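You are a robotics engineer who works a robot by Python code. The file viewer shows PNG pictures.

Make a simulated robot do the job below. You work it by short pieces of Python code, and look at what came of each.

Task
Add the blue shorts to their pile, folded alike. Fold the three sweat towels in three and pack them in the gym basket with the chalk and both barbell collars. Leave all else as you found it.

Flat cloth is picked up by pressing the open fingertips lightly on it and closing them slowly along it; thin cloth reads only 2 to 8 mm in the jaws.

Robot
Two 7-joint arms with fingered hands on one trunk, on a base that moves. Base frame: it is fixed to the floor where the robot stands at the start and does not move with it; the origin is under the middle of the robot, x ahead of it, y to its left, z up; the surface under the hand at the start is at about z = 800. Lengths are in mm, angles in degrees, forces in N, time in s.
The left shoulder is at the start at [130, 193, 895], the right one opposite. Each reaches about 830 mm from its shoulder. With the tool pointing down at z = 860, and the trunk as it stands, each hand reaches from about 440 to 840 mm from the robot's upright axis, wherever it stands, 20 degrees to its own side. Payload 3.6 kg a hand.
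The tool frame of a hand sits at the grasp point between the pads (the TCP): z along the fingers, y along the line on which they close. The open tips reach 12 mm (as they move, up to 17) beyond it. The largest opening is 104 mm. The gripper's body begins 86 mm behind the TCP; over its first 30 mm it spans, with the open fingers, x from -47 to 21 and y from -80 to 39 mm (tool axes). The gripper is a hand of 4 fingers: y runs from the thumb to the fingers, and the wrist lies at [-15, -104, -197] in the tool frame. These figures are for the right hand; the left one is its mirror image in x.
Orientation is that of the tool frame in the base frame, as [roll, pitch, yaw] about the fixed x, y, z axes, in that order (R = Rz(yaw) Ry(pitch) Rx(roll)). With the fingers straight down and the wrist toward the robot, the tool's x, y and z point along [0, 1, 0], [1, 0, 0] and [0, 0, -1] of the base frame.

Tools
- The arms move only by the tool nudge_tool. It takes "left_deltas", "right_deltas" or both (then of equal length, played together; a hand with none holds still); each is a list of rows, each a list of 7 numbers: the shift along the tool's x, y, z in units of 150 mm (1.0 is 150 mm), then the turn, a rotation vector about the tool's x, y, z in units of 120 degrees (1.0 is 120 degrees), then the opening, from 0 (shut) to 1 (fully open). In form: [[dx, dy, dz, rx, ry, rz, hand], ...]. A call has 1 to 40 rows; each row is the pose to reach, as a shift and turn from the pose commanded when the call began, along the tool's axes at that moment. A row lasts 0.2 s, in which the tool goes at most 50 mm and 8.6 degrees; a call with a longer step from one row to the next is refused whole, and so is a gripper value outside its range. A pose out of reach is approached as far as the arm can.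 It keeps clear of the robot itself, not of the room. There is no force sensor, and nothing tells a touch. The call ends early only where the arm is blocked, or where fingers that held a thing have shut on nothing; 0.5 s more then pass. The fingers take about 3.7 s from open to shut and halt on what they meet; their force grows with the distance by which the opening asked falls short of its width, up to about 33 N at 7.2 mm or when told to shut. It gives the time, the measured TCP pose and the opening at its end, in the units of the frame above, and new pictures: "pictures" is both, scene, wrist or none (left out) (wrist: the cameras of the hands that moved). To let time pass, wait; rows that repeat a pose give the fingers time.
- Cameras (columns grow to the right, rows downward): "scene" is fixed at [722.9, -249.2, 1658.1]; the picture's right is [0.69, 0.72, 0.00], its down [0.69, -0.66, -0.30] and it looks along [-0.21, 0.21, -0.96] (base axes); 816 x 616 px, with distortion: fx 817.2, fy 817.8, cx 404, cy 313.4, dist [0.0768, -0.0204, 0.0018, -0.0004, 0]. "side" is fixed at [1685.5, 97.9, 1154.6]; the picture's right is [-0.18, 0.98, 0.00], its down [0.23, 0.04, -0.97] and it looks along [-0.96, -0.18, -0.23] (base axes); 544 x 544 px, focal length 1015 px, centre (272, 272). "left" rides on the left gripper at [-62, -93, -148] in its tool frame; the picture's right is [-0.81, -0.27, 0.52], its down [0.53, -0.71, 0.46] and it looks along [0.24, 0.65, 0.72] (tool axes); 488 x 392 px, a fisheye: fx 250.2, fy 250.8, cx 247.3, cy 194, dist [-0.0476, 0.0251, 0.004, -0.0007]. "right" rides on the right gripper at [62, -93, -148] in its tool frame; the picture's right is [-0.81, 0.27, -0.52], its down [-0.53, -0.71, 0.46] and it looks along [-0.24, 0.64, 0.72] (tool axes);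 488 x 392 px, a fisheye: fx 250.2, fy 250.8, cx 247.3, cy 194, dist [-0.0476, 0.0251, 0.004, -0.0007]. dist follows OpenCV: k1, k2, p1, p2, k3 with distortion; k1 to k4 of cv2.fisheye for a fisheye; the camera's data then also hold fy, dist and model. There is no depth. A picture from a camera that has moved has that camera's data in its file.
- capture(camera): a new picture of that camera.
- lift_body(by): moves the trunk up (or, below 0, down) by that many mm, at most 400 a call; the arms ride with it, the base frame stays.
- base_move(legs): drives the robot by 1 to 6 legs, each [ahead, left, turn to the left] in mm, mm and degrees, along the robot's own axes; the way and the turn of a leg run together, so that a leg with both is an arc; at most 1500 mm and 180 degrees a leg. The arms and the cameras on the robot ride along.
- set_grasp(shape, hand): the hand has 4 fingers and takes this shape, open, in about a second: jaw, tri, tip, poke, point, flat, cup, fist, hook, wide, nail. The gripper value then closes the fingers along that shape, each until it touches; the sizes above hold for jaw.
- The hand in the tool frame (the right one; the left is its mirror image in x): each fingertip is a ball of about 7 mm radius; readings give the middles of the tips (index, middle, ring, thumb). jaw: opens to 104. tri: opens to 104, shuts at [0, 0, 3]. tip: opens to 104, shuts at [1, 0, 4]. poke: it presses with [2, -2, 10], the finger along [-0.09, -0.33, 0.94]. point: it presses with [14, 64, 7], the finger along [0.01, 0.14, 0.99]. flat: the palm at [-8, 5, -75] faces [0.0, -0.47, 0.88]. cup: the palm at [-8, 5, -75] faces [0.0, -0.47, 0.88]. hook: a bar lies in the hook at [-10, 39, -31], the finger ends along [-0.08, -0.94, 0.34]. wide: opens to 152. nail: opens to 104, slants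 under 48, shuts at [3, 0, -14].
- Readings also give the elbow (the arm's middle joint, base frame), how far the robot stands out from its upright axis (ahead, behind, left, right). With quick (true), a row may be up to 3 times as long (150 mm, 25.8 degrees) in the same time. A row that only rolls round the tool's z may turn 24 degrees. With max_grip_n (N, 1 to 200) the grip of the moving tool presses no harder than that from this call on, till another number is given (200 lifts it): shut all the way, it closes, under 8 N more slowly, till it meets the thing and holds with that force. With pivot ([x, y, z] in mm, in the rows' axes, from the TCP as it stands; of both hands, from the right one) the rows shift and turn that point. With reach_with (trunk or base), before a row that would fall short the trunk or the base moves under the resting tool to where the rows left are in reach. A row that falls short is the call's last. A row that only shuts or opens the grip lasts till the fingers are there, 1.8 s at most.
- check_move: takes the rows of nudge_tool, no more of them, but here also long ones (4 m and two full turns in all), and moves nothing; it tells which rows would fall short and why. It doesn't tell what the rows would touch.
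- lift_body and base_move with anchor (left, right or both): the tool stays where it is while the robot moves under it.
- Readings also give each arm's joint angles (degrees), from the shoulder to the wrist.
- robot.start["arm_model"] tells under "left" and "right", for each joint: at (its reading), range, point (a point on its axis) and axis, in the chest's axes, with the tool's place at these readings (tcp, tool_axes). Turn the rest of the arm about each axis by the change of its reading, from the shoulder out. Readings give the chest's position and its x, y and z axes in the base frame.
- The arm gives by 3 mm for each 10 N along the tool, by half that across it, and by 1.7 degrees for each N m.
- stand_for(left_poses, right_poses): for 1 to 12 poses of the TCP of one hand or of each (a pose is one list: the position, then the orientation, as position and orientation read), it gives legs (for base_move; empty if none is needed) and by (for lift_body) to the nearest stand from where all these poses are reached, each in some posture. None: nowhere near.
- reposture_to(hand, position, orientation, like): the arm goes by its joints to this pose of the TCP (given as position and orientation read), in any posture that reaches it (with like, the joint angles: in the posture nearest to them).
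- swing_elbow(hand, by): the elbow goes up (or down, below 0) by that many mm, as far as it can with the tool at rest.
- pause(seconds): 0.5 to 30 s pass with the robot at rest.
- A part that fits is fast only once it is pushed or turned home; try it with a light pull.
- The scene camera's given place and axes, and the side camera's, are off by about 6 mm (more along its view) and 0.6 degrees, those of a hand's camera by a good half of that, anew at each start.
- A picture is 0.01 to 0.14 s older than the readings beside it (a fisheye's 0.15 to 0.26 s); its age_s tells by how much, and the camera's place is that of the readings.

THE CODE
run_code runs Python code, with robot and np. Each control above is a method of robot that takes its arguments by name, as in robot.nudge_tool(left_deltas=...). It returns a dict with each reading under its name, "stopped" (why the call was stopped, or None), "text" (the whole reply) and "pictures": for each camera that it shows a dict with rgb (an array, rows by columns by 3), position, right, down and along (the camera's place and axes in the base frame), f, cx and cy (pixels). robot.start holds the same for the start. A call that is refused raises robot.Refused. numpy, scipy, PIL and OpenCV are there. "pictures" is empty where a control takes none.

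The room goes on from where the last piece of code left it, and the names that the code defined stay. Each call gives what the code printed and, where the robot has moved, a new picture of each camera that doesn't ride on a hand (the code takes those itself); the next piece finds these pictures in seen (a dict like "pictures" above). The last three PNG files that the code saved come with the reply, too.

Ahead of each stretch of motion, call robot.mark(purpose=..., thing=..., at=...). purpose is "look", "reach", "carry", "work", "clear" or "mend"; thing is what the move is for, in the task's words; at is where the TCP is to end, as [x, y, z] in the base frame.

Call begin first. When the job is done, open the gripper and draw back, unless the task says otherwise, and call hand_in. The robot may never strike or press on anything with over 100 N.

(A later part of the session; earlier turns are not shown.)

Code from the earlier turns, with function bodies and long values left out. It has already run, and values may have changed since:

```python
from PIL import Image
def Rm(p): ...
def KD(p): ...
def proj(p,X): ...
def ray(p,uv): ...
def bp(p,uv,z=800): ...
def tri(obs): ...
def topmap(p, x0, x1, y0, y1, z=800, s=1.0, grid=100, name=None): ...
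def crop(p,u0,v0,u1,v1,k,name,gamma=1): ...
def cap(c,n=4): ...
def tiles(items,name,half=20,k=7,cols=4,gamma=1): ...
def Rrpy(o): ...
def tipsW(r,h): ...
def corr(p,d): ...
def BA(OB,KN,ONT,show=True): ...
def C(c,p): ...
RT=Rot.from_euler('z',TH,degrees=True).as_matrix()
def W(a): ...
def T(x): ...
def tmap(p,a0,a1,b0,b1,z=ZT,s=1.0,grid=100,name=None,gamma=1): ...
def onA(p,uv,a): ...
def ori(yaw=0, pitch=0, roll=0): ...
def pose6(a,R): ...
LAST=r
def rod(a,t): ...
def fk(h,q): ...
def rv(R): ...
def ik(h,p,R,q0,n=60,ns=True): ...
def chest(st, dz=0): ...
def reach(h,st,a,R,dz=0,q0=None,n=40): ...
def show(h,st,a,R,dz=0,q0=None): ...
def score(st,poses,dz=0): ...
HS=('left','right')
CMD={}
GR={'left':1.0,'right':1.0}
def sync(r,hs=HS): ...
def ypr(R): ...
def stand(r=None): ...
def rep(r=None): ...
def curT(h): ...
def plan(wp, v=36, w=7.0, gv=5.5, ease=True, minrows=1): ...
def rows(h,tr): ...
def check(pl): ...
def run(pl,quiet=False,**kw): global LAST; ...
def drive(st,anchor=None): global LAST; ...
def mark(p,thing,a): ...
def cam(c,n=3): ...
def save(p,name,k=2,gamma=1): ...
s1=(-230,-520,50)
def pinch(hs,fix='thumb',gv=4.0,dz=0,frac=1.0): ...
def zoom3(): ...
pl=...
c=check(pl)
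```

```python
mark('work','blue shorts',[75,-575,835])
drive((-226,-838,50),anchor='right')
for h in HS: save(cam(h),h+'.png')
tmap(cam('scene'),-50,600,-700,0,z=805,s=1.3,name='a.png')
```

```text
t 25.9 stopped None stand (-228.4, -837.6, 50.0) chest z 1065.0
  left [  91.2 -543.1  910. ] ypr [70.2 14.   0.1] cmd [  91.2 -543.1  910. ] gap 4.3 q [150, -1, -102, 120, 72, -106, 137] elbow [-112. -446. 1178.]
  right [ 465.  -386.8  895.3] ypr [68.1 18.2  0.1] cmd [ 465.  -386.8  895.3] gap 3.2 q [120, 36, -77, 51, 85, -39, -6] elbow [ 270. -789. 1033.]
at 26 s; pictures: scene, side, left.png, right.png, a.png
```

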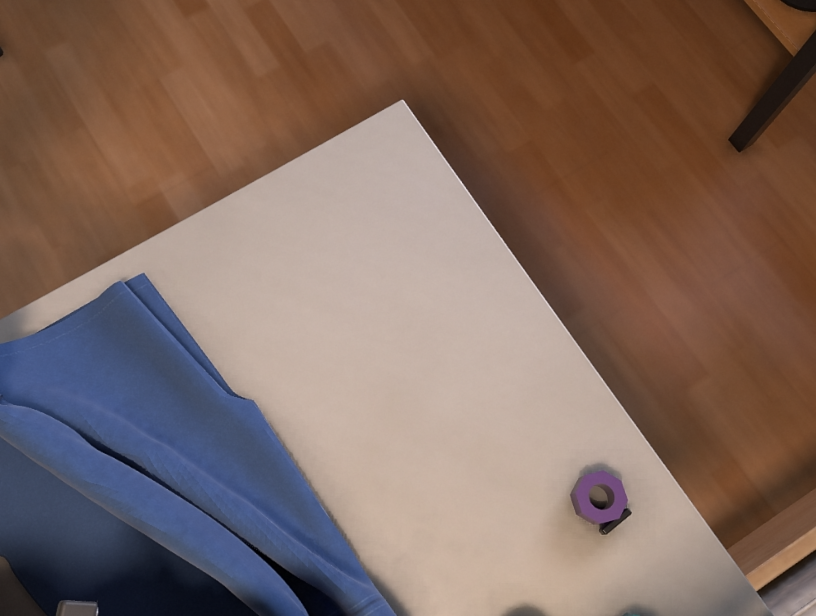

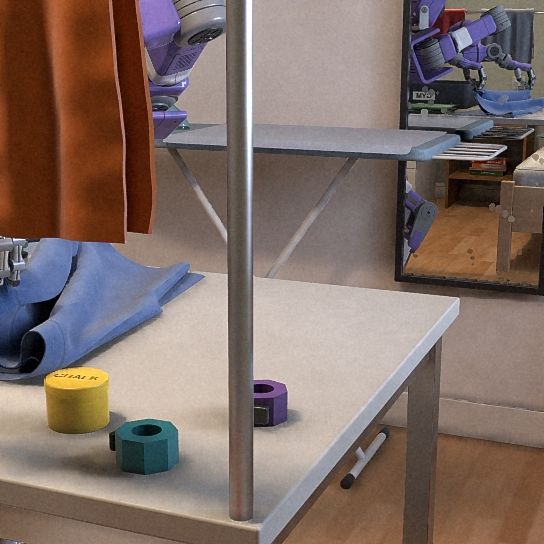

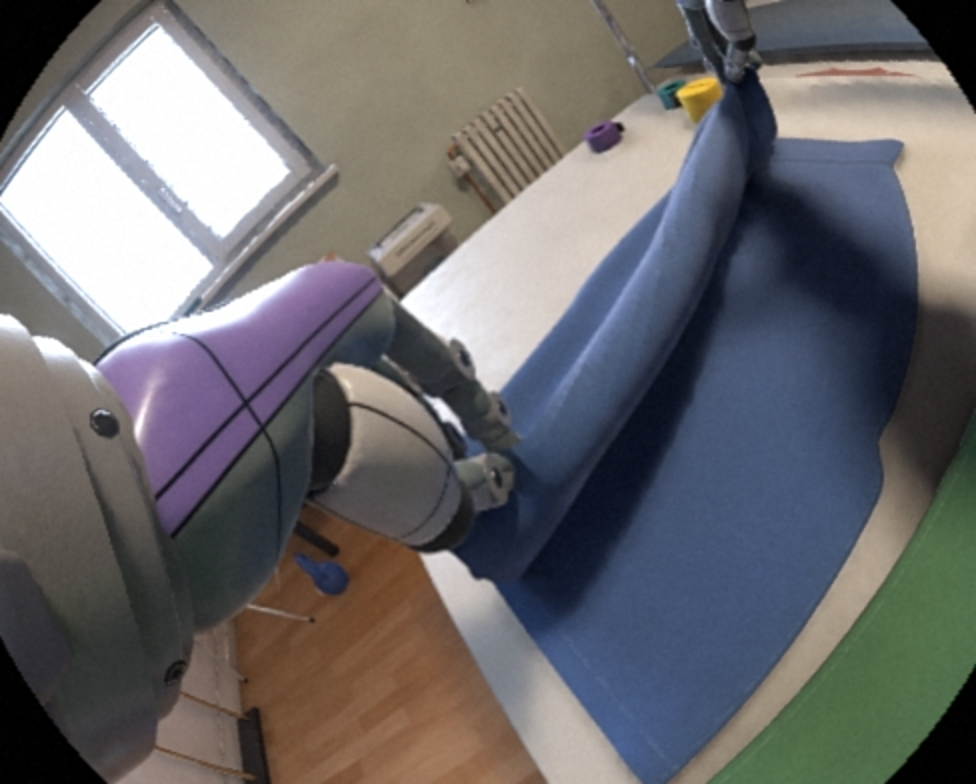

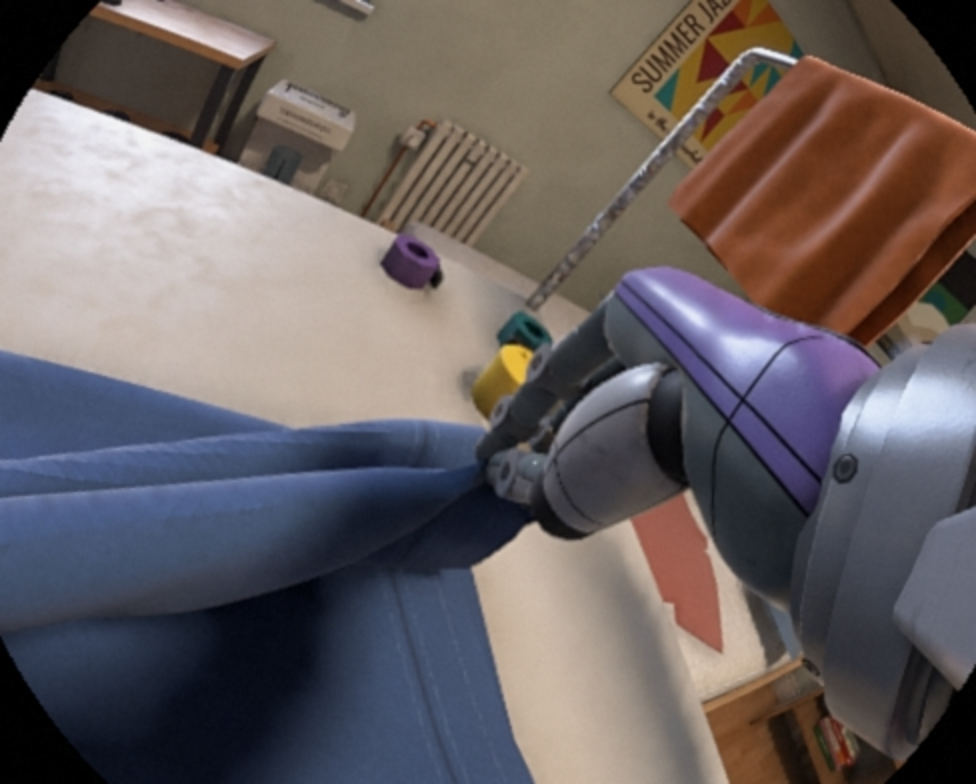

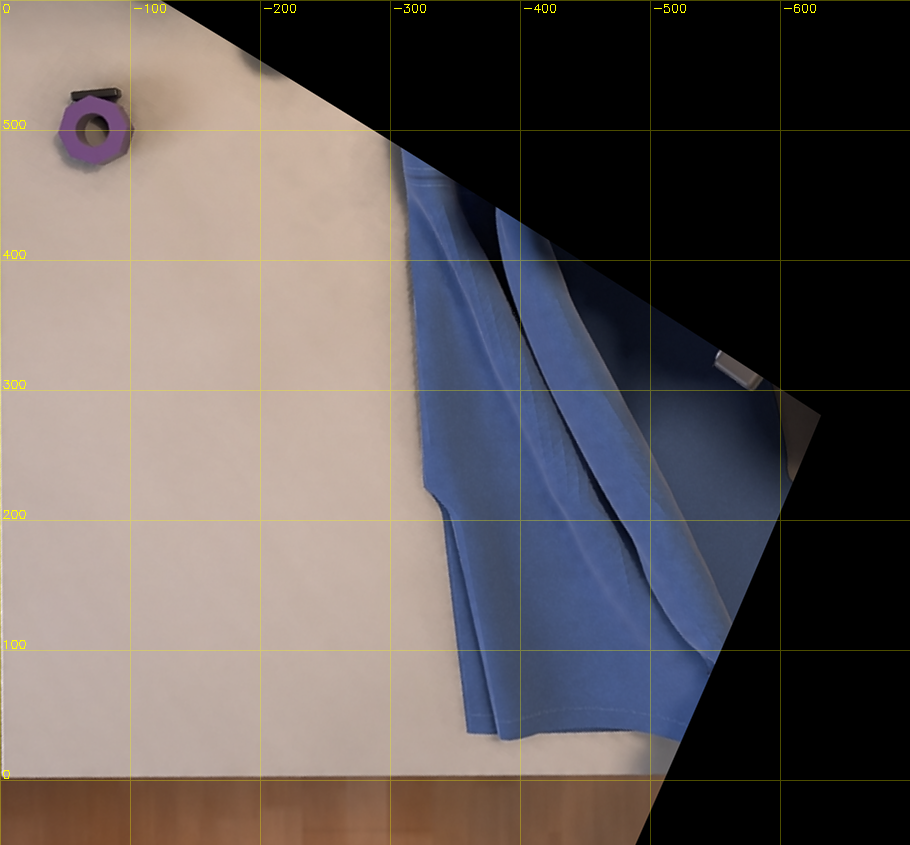

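```python
pl=plan({'left':[([84,-575,870],ori(68,17),0),([76,-594,828],ori(66,20),0)],'right':[([470,-440,870],ori(72,20),0),([475,-470,828],ori(76,22),0)]},v=24)
c=check(pl)
if 'every row' in c['text']:
    run(pl)
for h in HS: save(cam(h),h+'.png')
tmap(cam('scene'),-50,600,-700,0,z=805,s=1.3,name='a.png')
```

```text
rows 7 every row is in reach
left fingertips at the last pose, as now bent (base frame): [[316.0, -484.0, 828.0], [297.0, -475.0, 828.0], [282.0, -471.0, 830.0], [304.0, -490.0, 831.0]]
right fingertips at the last pose, as now bent (base frame): [[715.0, -438.0, 828.0], [732.0, -448.0, 829.0], [743.0, -459.0, 830.0], [717.0, -449.0, 831.0]]
t 28.1 stopped None stand (-228.4, -837.5, 50.0) chest z 1063.3
  left [  76.4 -593.4  827.9] ypr [65.8 19.9 -0.2] cmd [  76. -594.  828.] gap 4.3 q [137, -13, -110, 123, 60, -115, 151] elbow [ -56. -482. 1103.]
  right [ 475.5 -469.7  828.4] ypr [76.1 22.  -0. ] cmd [ 475. -470.  828.] gap 3.0 q [105, 50, -68, 63, 102, -34, -30] elbow [ 281. -874.  985.]
at 28 s; pictures: scene, side, left.png, right.png, a.png
```

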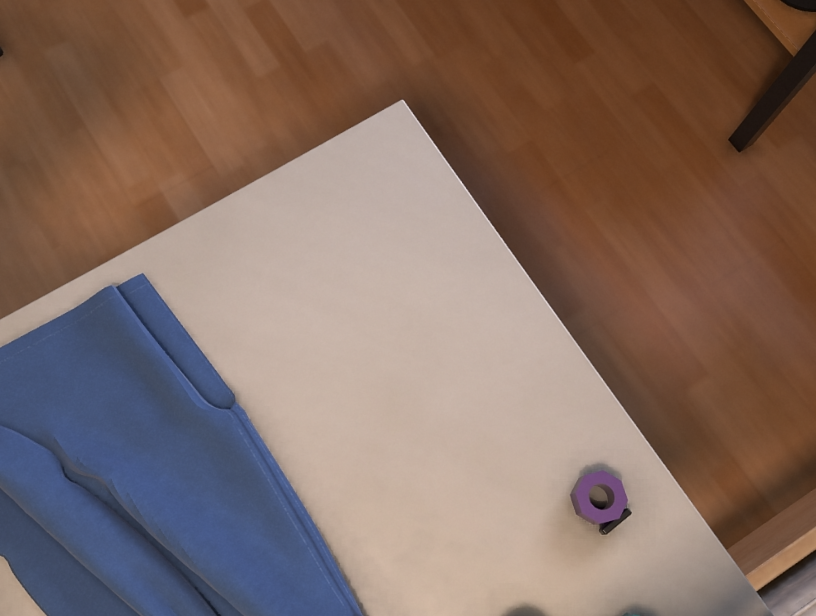

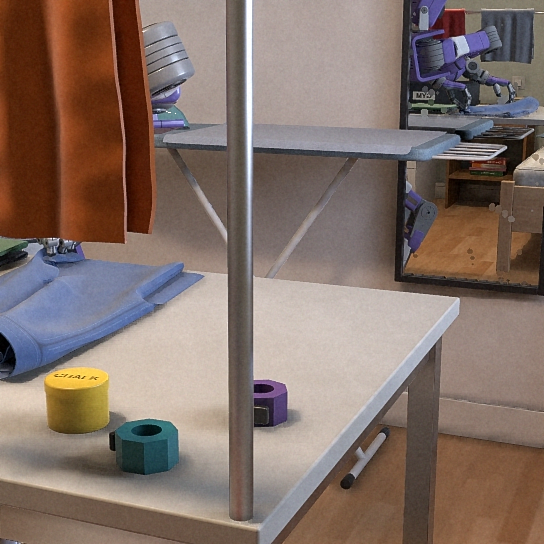

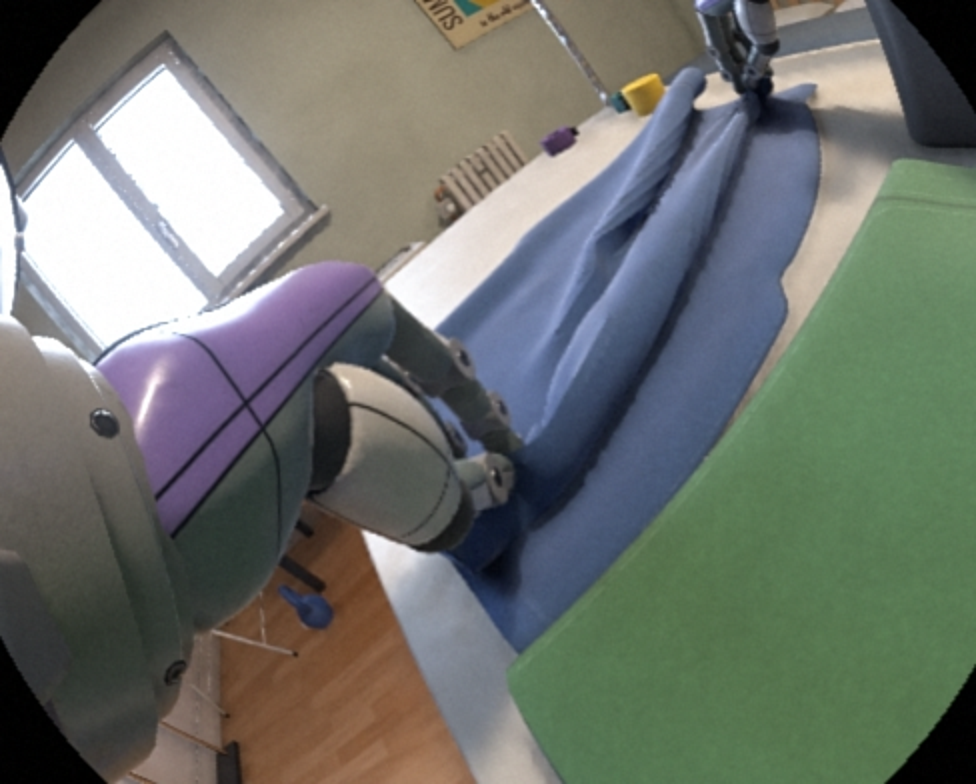

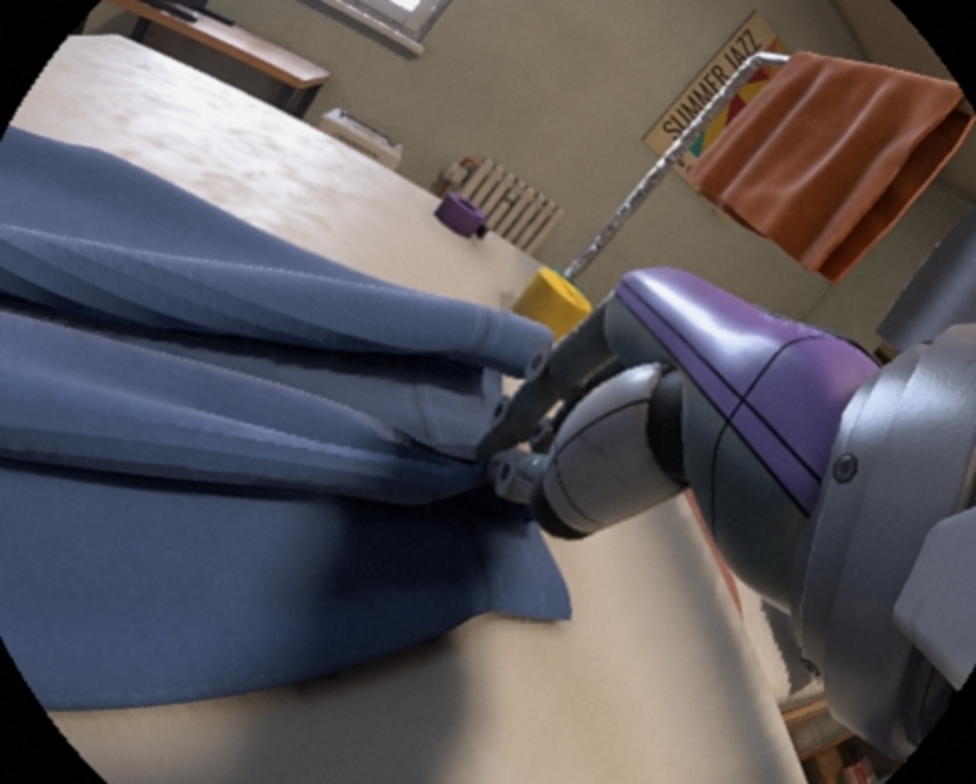

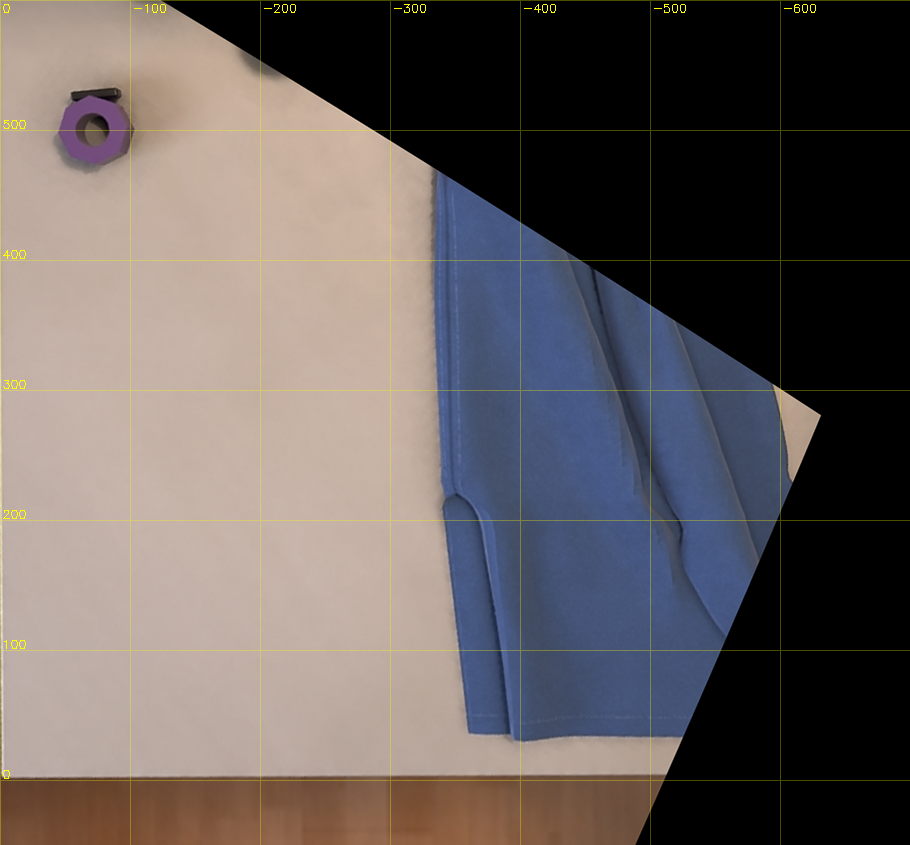

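```python
mark('clear','blue shorts',[90,-560,930])
pl=plan({'left':[([76,-594,830],None,26),([90,-560,930],ori(58,8),56)],'right':[([475,-470,830],None,26),([440,-470,930],ori(70,10),56)]},v=24)
c=check(pl)
if 'every row' in c['text']:
    run(pl)
Lc2=cam('left');Rc2=cam('right');Sc2=cam('scene')
save(Lc2,'left.png');save(Rc2,'right.png')
Image.fromarray(np.hstack([tmap(p,0,600,-750,-300,z=810,s=1.1,gamma=.8) for p in (Sc2,Lc2,Rc2)])).save('a.png')
```

```text
rows 12 every row is in reach
left fingertips at the last pose, as now bent (base frame): [[337.0, -456.0, 927.0], [320.0, -445.0, 928.0], [306.0, -437.0, 931.0], [325.0, -459.0, 932.0]]
right fingertips at the last pose, as now bent (base frame): [[682.0, -431.0, 928.0], [698.0, -442.0, 929.0], [708.0, -454.0, 931.0], [683.0, -441.0, 933.0]]
t 31.7 stopped None stand (-228.4, -837.4, 50.0) chest z 1065.0
  left [  89.8 -559.8  930.7] ypr [58.2  8.  -0.3] cmd [  90. -560.  930.] gap 54.2 q [147, 6, -94, 124, 70, -103, 124] elbow [-136. -418. 1167.]
  right [ 440.  -469.1  929.9] ypr [69.8  9.9  0.2] cmd [ 440. -470.  930.] gap 54.7 q [124, 50, -78, 71, 85, -53, 1] elbow [ 286. -861. 1057.]
at 32 s; pictures: scene, side, left.png, right.png, a.png
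```

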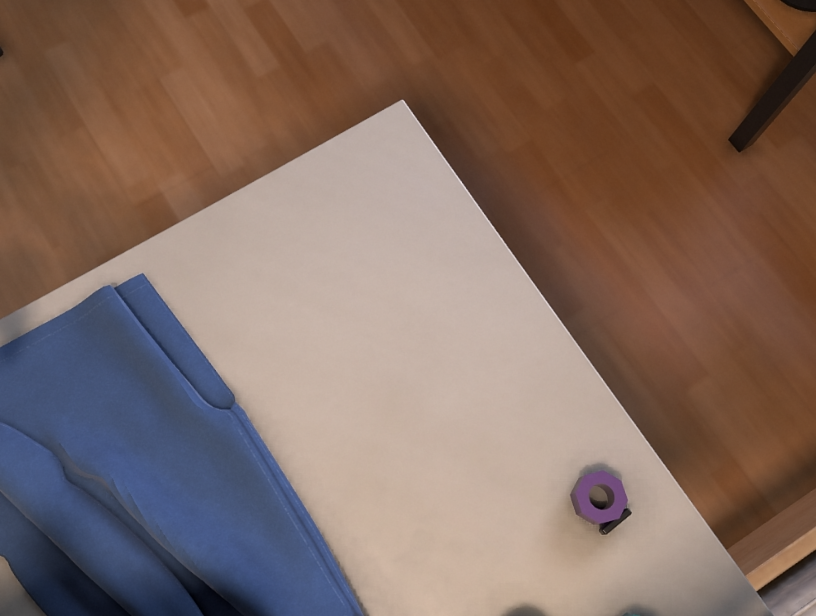

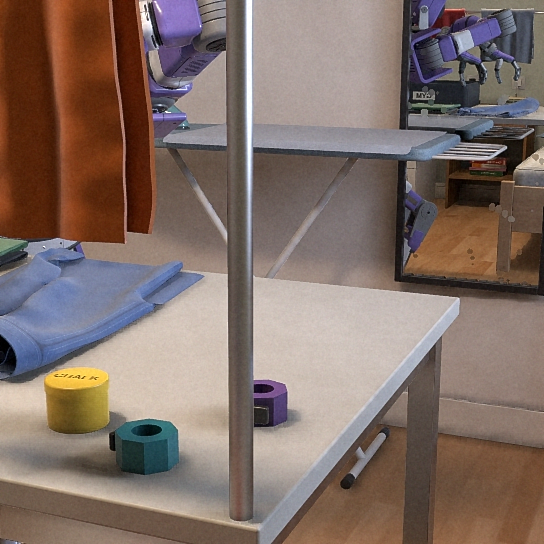

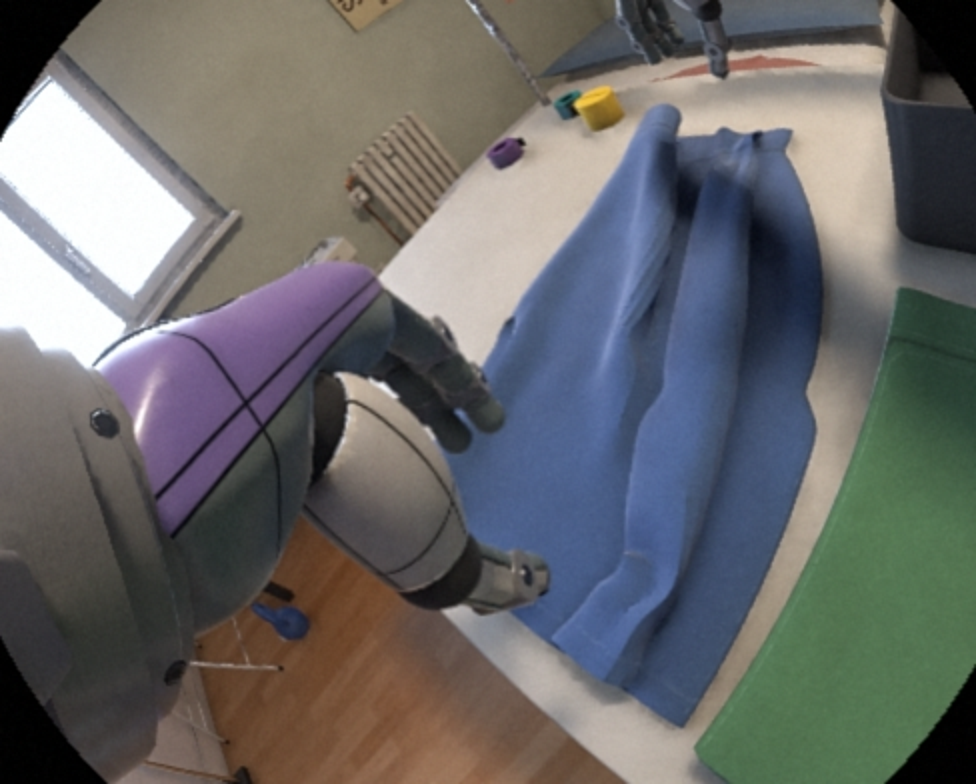

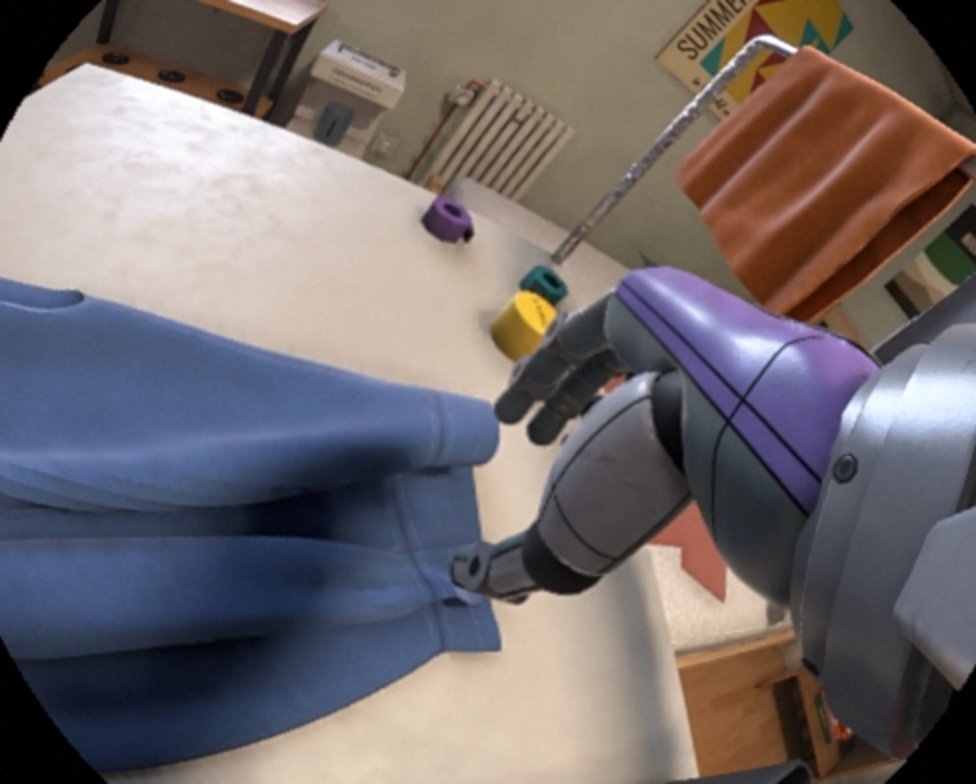

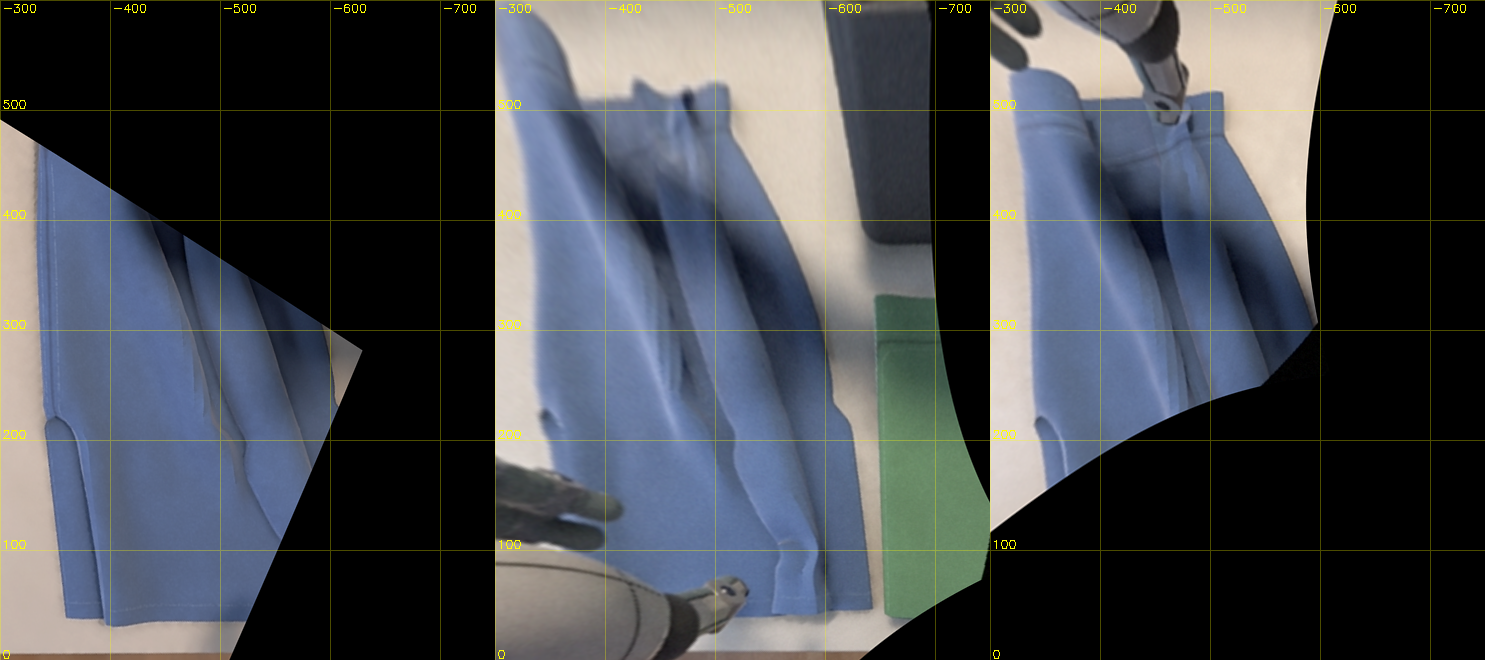

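```python
st=stand()
show('left',st,[124,-548,816],ori(18.7,.9));show('left',st,[120,-632,816],ori(13,.9))
show('right',st,[379,-469,816],ori(7.4,.9));show('right',st,[376,-572,816],ori(18,.9))
wp={'left':[([124,-548,850],ori(18.7,.9),104),([124,-548,816],None,104),([120,-630,816],ori(13,.9),104)],'right':[([379,-469,850],ori(7.4,.9),104),([379,-469,816],None,104),([376,-570,816],ori(18,.9),104)]}
pl=plan(wp,v=[36,16,16]); c=check(pl)
```

```text
left (-228.4, -837.4, 50.0) [124, -548, 816] err 0 q [118  20 -91 121  46 -78  74] margin 23 j4 elbow [-185. -361. 1014.]
left (-228.4, -837.4, 50.0) [120, -632, 816] err 0 q [121   9 -95 125  46 -81  83] margin 19 j4 elbow [-132. -391. 1028.]
right (-228.4, -837.4, 50.0) [379, -469, 816] err 0 q [121  36 -91  81  49 -86  91] margin 29 j6 elbow [ 273. -786. 1033.]
right (-228.4, -837.4, 50.0) [376, -572, 816] err 0 q [116  58 -86 106  47 -82  84] margin 33 j6 elbow [ 290. -908. 1026.]
rows 19 every row is in reach
left fingertips at the last pose, as now bent (base frame): [[371.0, -541.0, 813.0], [371.0, -524.0, 813.0], [371.0, -508.0, 817.0], [300.0, -536.0, 812.0]]
right fingertips at the last pose, as now bent (base frame): [[633.0, -520.0, 813.0], [635.0, -536.0, 813.0], [637.0, -553.0, 817.0], [563.0, -533.0, 813.0]]
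at 32 s; pictures: scene, side
```

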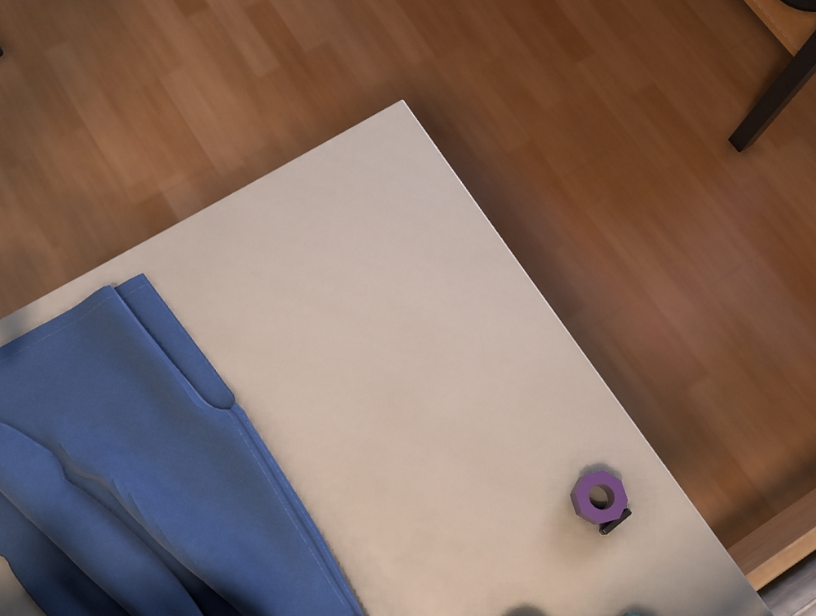

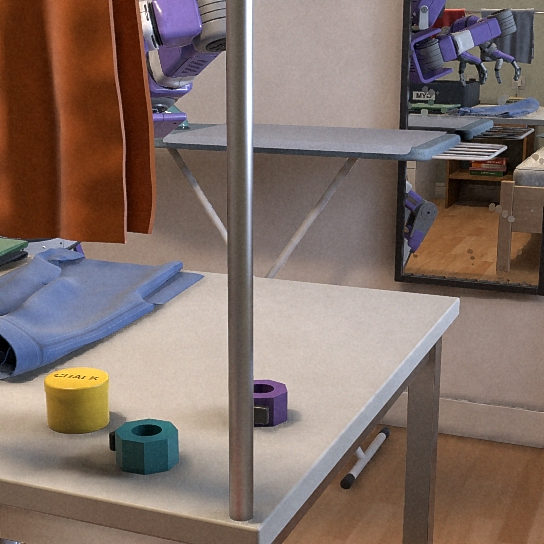

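```python
mark('mend','blue shorts',[376,-570,816])
wp={'left':[([124,-548,850],ori(18.7,.9),104),([124,-548,816],None,104),([122,-592,816],ori(16,.9),104)],'right':[([379,-469,850],ori(7.4,.9),104),([379,-469,816],None,104),([377,-522,816],ori(13,.9),104)]}
run(plan(wp,v=[36,16,16]))
def look(a0=0,a1=600,b0=-750,b1=-300,z=810,s=1.1):
    global Lc2,Rc2,Sc2
    Lc2=cam('left');Rc2=cam('right');Sc2=cam('scene')
    save(Lc2,'left.png');save(Rc2,'right.png')
    Image.fromarray(np.hstack([tmap(p,a0,a1,b0,b1,z=z,s=s,gamma=.8) for p in (Sc2,Lc2,Rc2)])).save('a.png')
look()
```

```text
t 35.4 stopped None stand (-228.4, -837.4, 50.0) chest z 1065.5
  left [ 121.8 -591.2  816.8] ypr [16.1  0.9  0. ] cmd [ 122. -592.  816.] gap 95.8 q [131, 13, -104, 123, 49, -70, 87] elbow [-153. -381. 1081.]
  right [ 376.6 -521.3  816.4] ypr [13.   1.  -0.1] cmd [ 377. -522.  816.] gap 98.1 q [119, 47, -89, 95, 48, -84, 88] elbow [ 284. -849. 1030.]
at 40 s; pictures: scene, side, left.png, right.png, a.png
```

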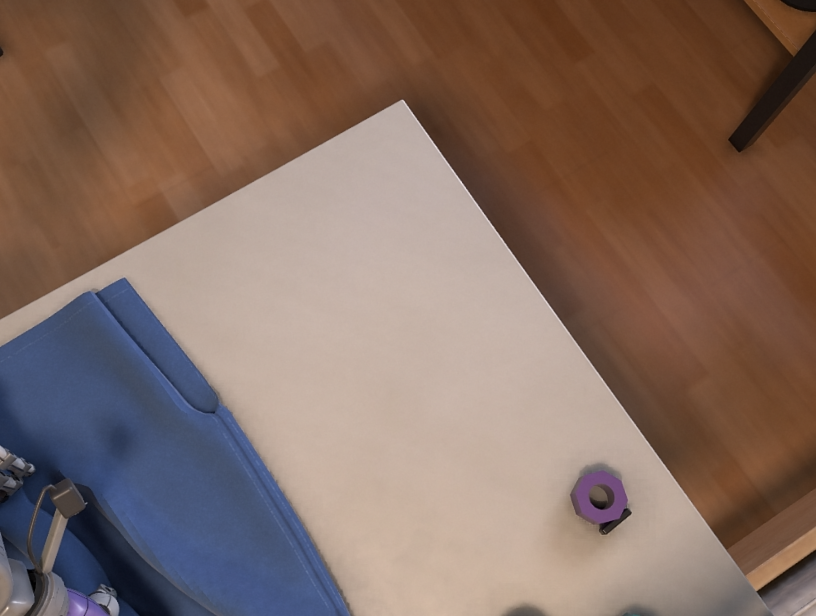

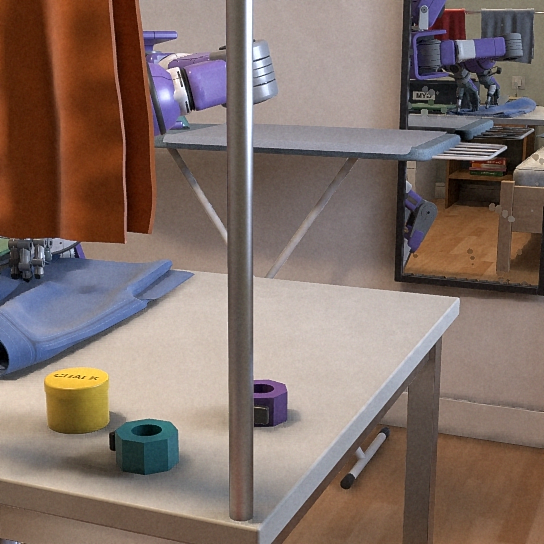

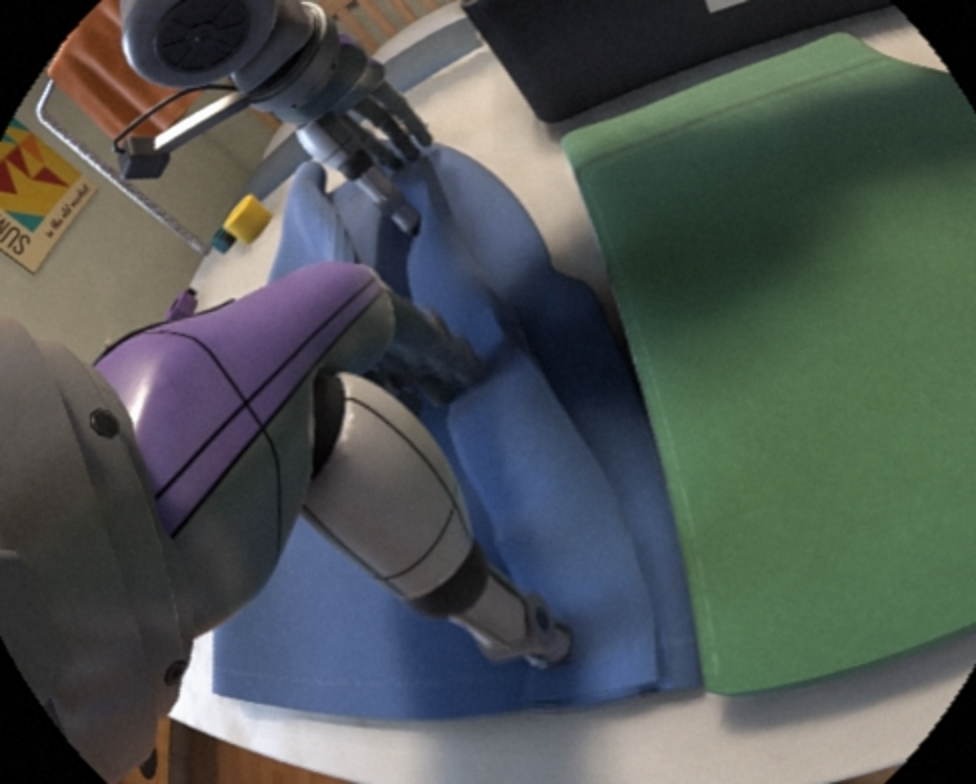

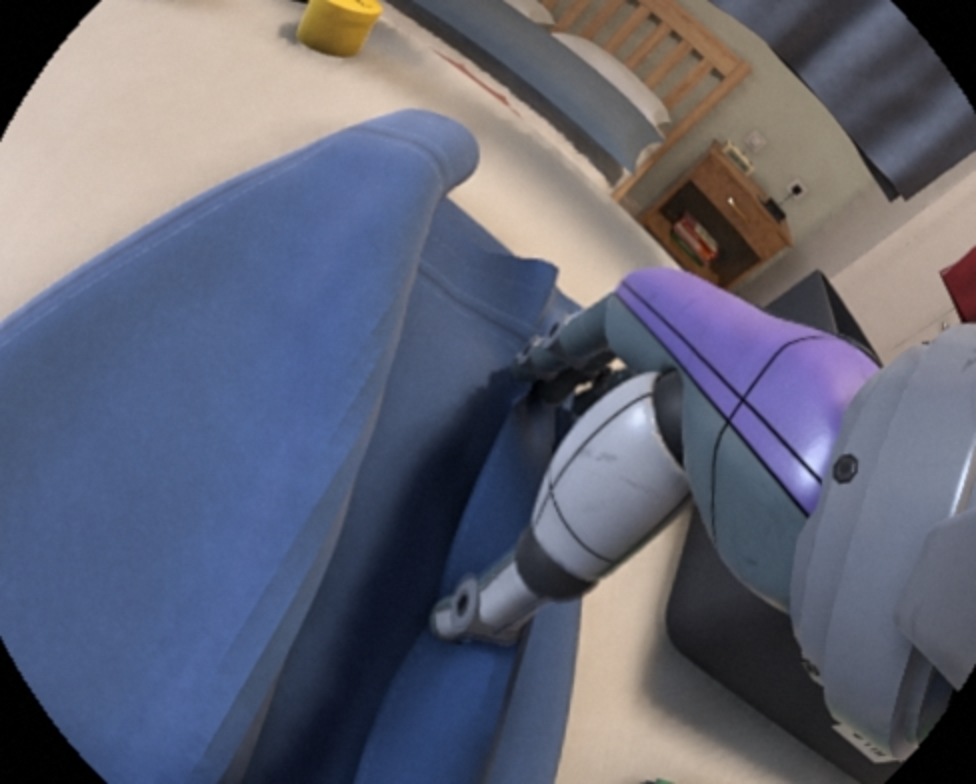

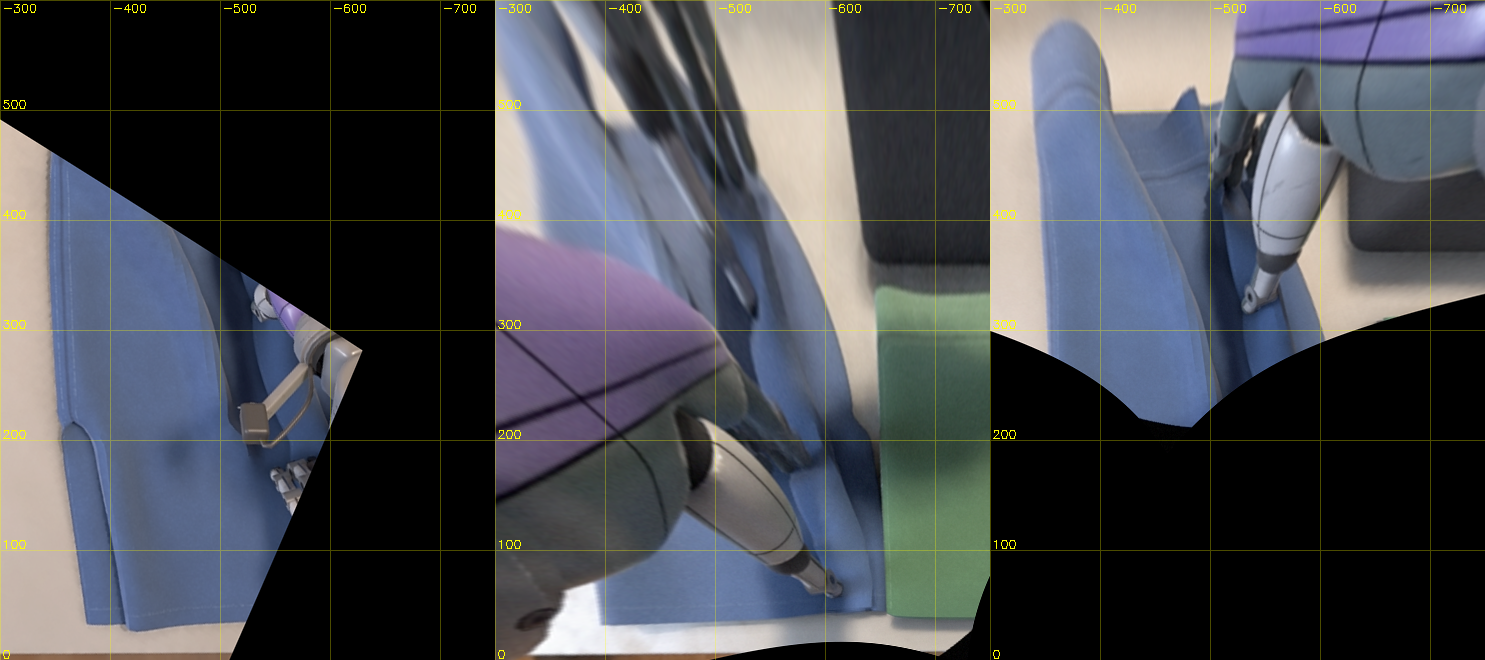

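```python
mark('mend','blue shorts',[222,-362,813])
Rr=CMD['right'][1]
wp={'left':[([135,-575,850],ori(14,.9),104),([212,-440,850],ori(8,.9),104),([218,-432,812.5],ori(8,.9),104),([218,-360,812.5],None,104)],
    'right':[([377,-522,819.5],None,104),(None,None,104),(None,None,104),(None,None,104)]}
pl=plan(wp,v=[30,36,18,16]); c=check(pl)
if 'every row' in c['text']:
    run(pl); look(b0=-700,b1=-250)
```

```text
rows 14 every row is in reach
left fingertips at the last pose, as now bent (base frame): [[545.0, -301.0, 811.0], [548.0, -284.0, 810.0], [550.0, -267.0, 813.0], [432.0, -288.0, 810.0]]
right fingertips at the last pose, as now bent (base frame): [[669.0, -475.0, 817.0], [669.0, -492.0, 816.0], [670.0, -509.0, 819.0], [554.0, -482.0, 817.0]]
t 44.2 stopped None stand (-228.4, -837.5, 50.0) chest z 1065.3
  left [ 219.  -361.2  814.4] ypr [ 7.7  1.  -0.1] cmd [ 218.  -360.   812.5] gap 94.7 q [126, 18, -101, 73, 84, -44, 18] elbow [-176. -366. 1055.]
  right [ 376.7 -521.5  819.8] ypr [12.9  1.  -0.1] cmd [ 377.  -522.   819.5] gap 103.8 q [121, 47, -91, 95, 48, -84, 88] elbow [ 284. -848. 1035.]
at 49 s; pictures: scene, side, left.png, right.png, a.png
```

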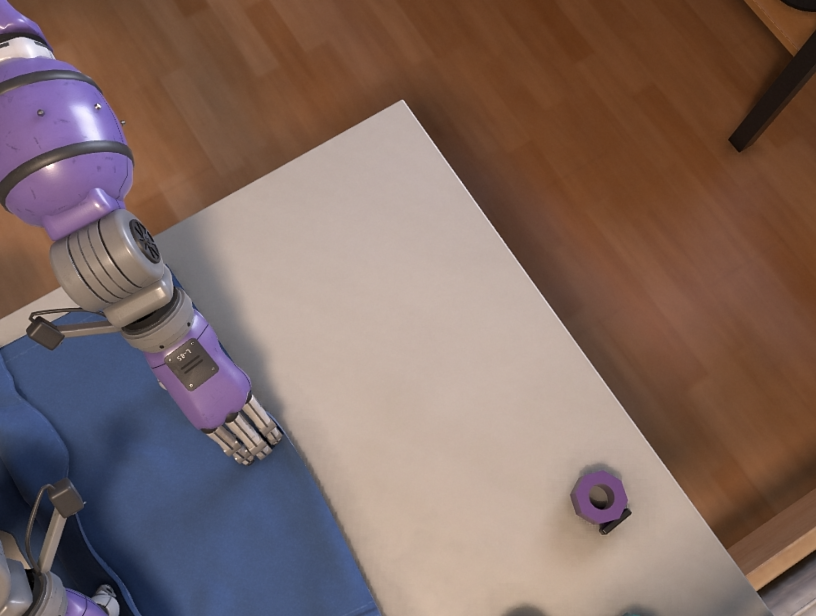

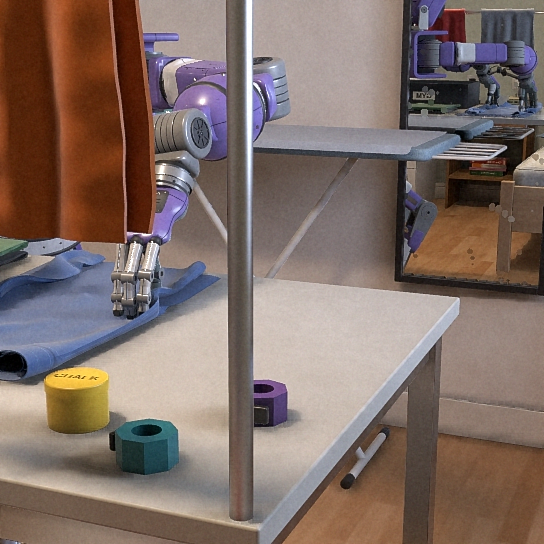

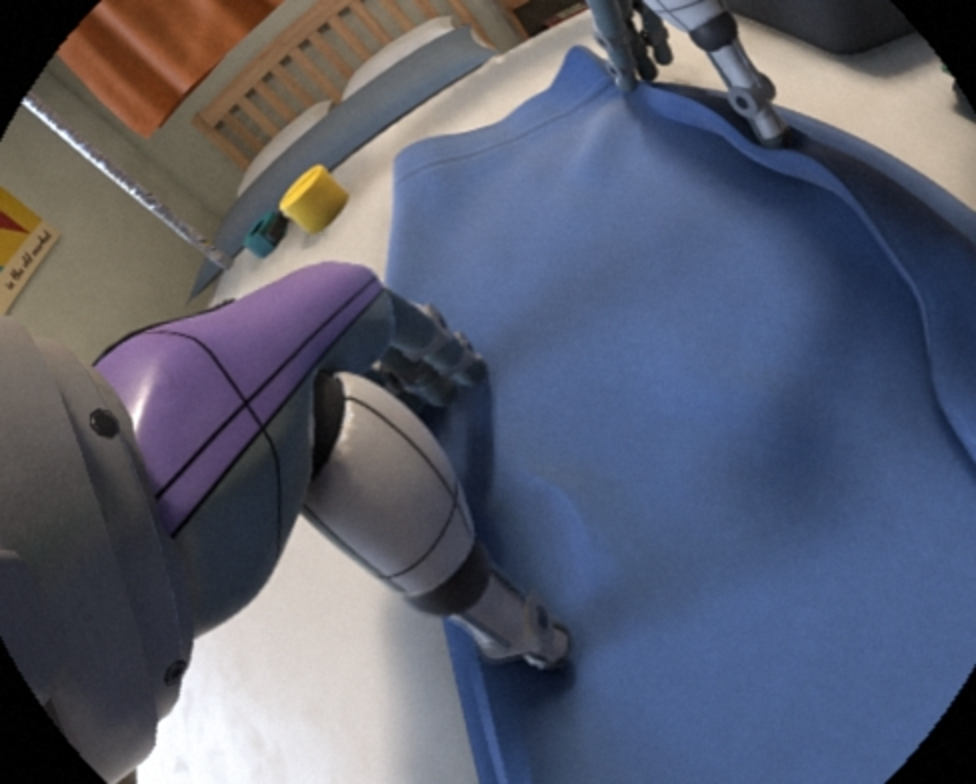

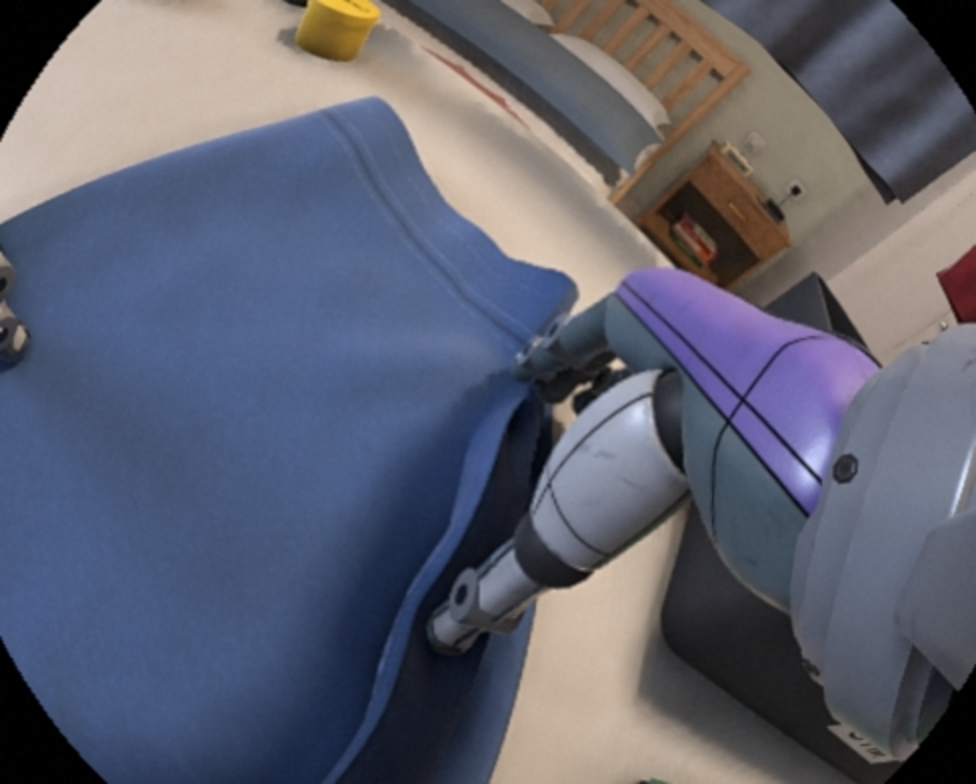

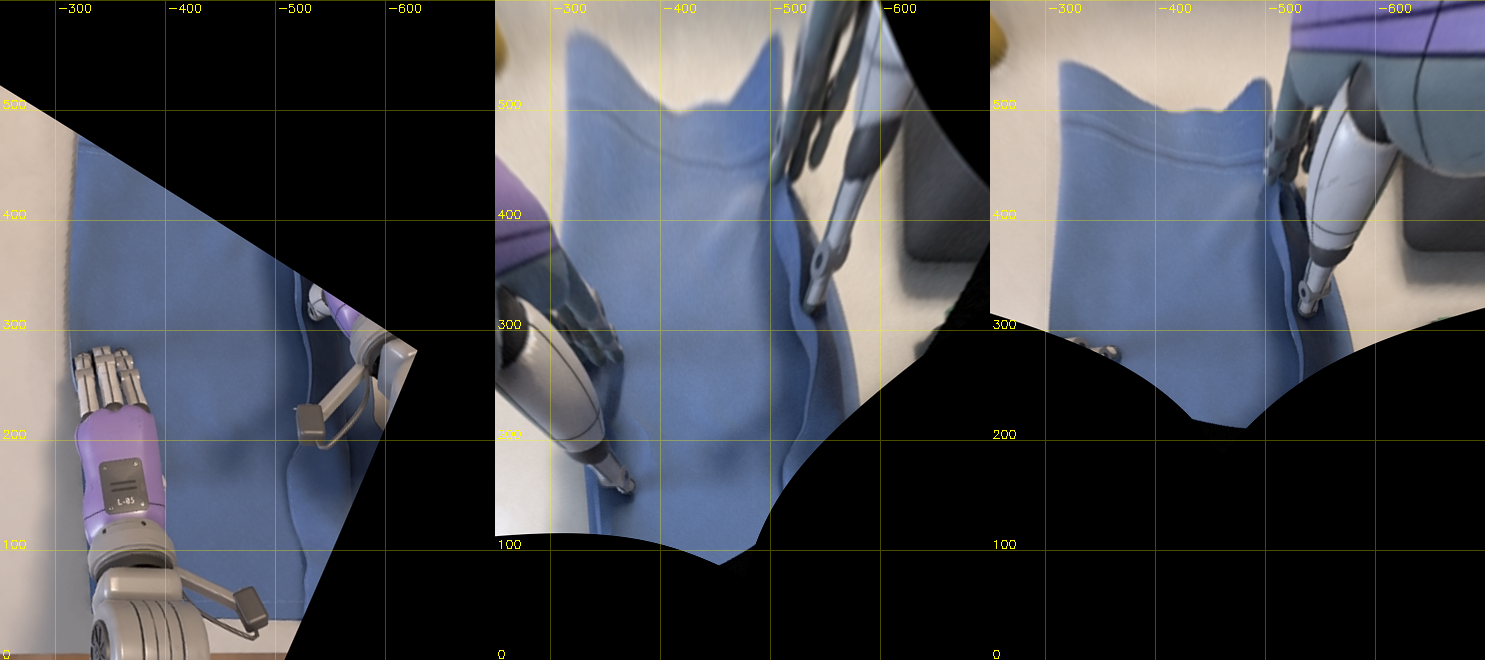

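```python
mark('mend','blue shorts',[115,-500,860])
wp={'left':[([214,-365,845],None,104),([118,-490,870],ori(5,.9),104)],
    'right':[([377,-555,826],None,104),([380,-570,900],ori(20,.9),104)]}
pl=plan(wp,v=[18,32]); c=check(pl)
if 'every row' in c['text']:
    run(pl); look(b0=-700,b1=-250)
```

```text
rows 9 every row is in reach
left fingertips at the last pose, as now bent (base frame): [[420.0, -411.0, 869.0], [423.0, -394.0, 867.0], [426.0, -378.0, 871.0], [307.0, -392.0, 868.0]]
right fingertips at the last pose, as now bent (base frame): [[660.0, -516.0, 898.0], [663.0, -532.0, 897.0], [665.0, -549.0, 900.0], [545.0, -537.0, 897.0]]
t 52.1 stopped None stand (-228.4, -837.5, 50.0) chest z 1064.6
  left [ 117.7 -490.3  870. ] ypr [ 5.1  1.1 -0.2] cmd [ 118. -490.  870.] gap 95.8 q [138, 30, -102, 116, 68, -53, 52] elbow [-241. -346. 1108.]
  right [ 379.8 -569.5  900.1] ypr [19.9  0.9 -0.1] cmd [ 380. -570.  900.] gap 103.7 q [127, 58, -85, 105, 56, -87, 76] elbow [ 288. -907. 1062.]
at 57 s; pictures: scene, side, left.png, right.png, a.png
```

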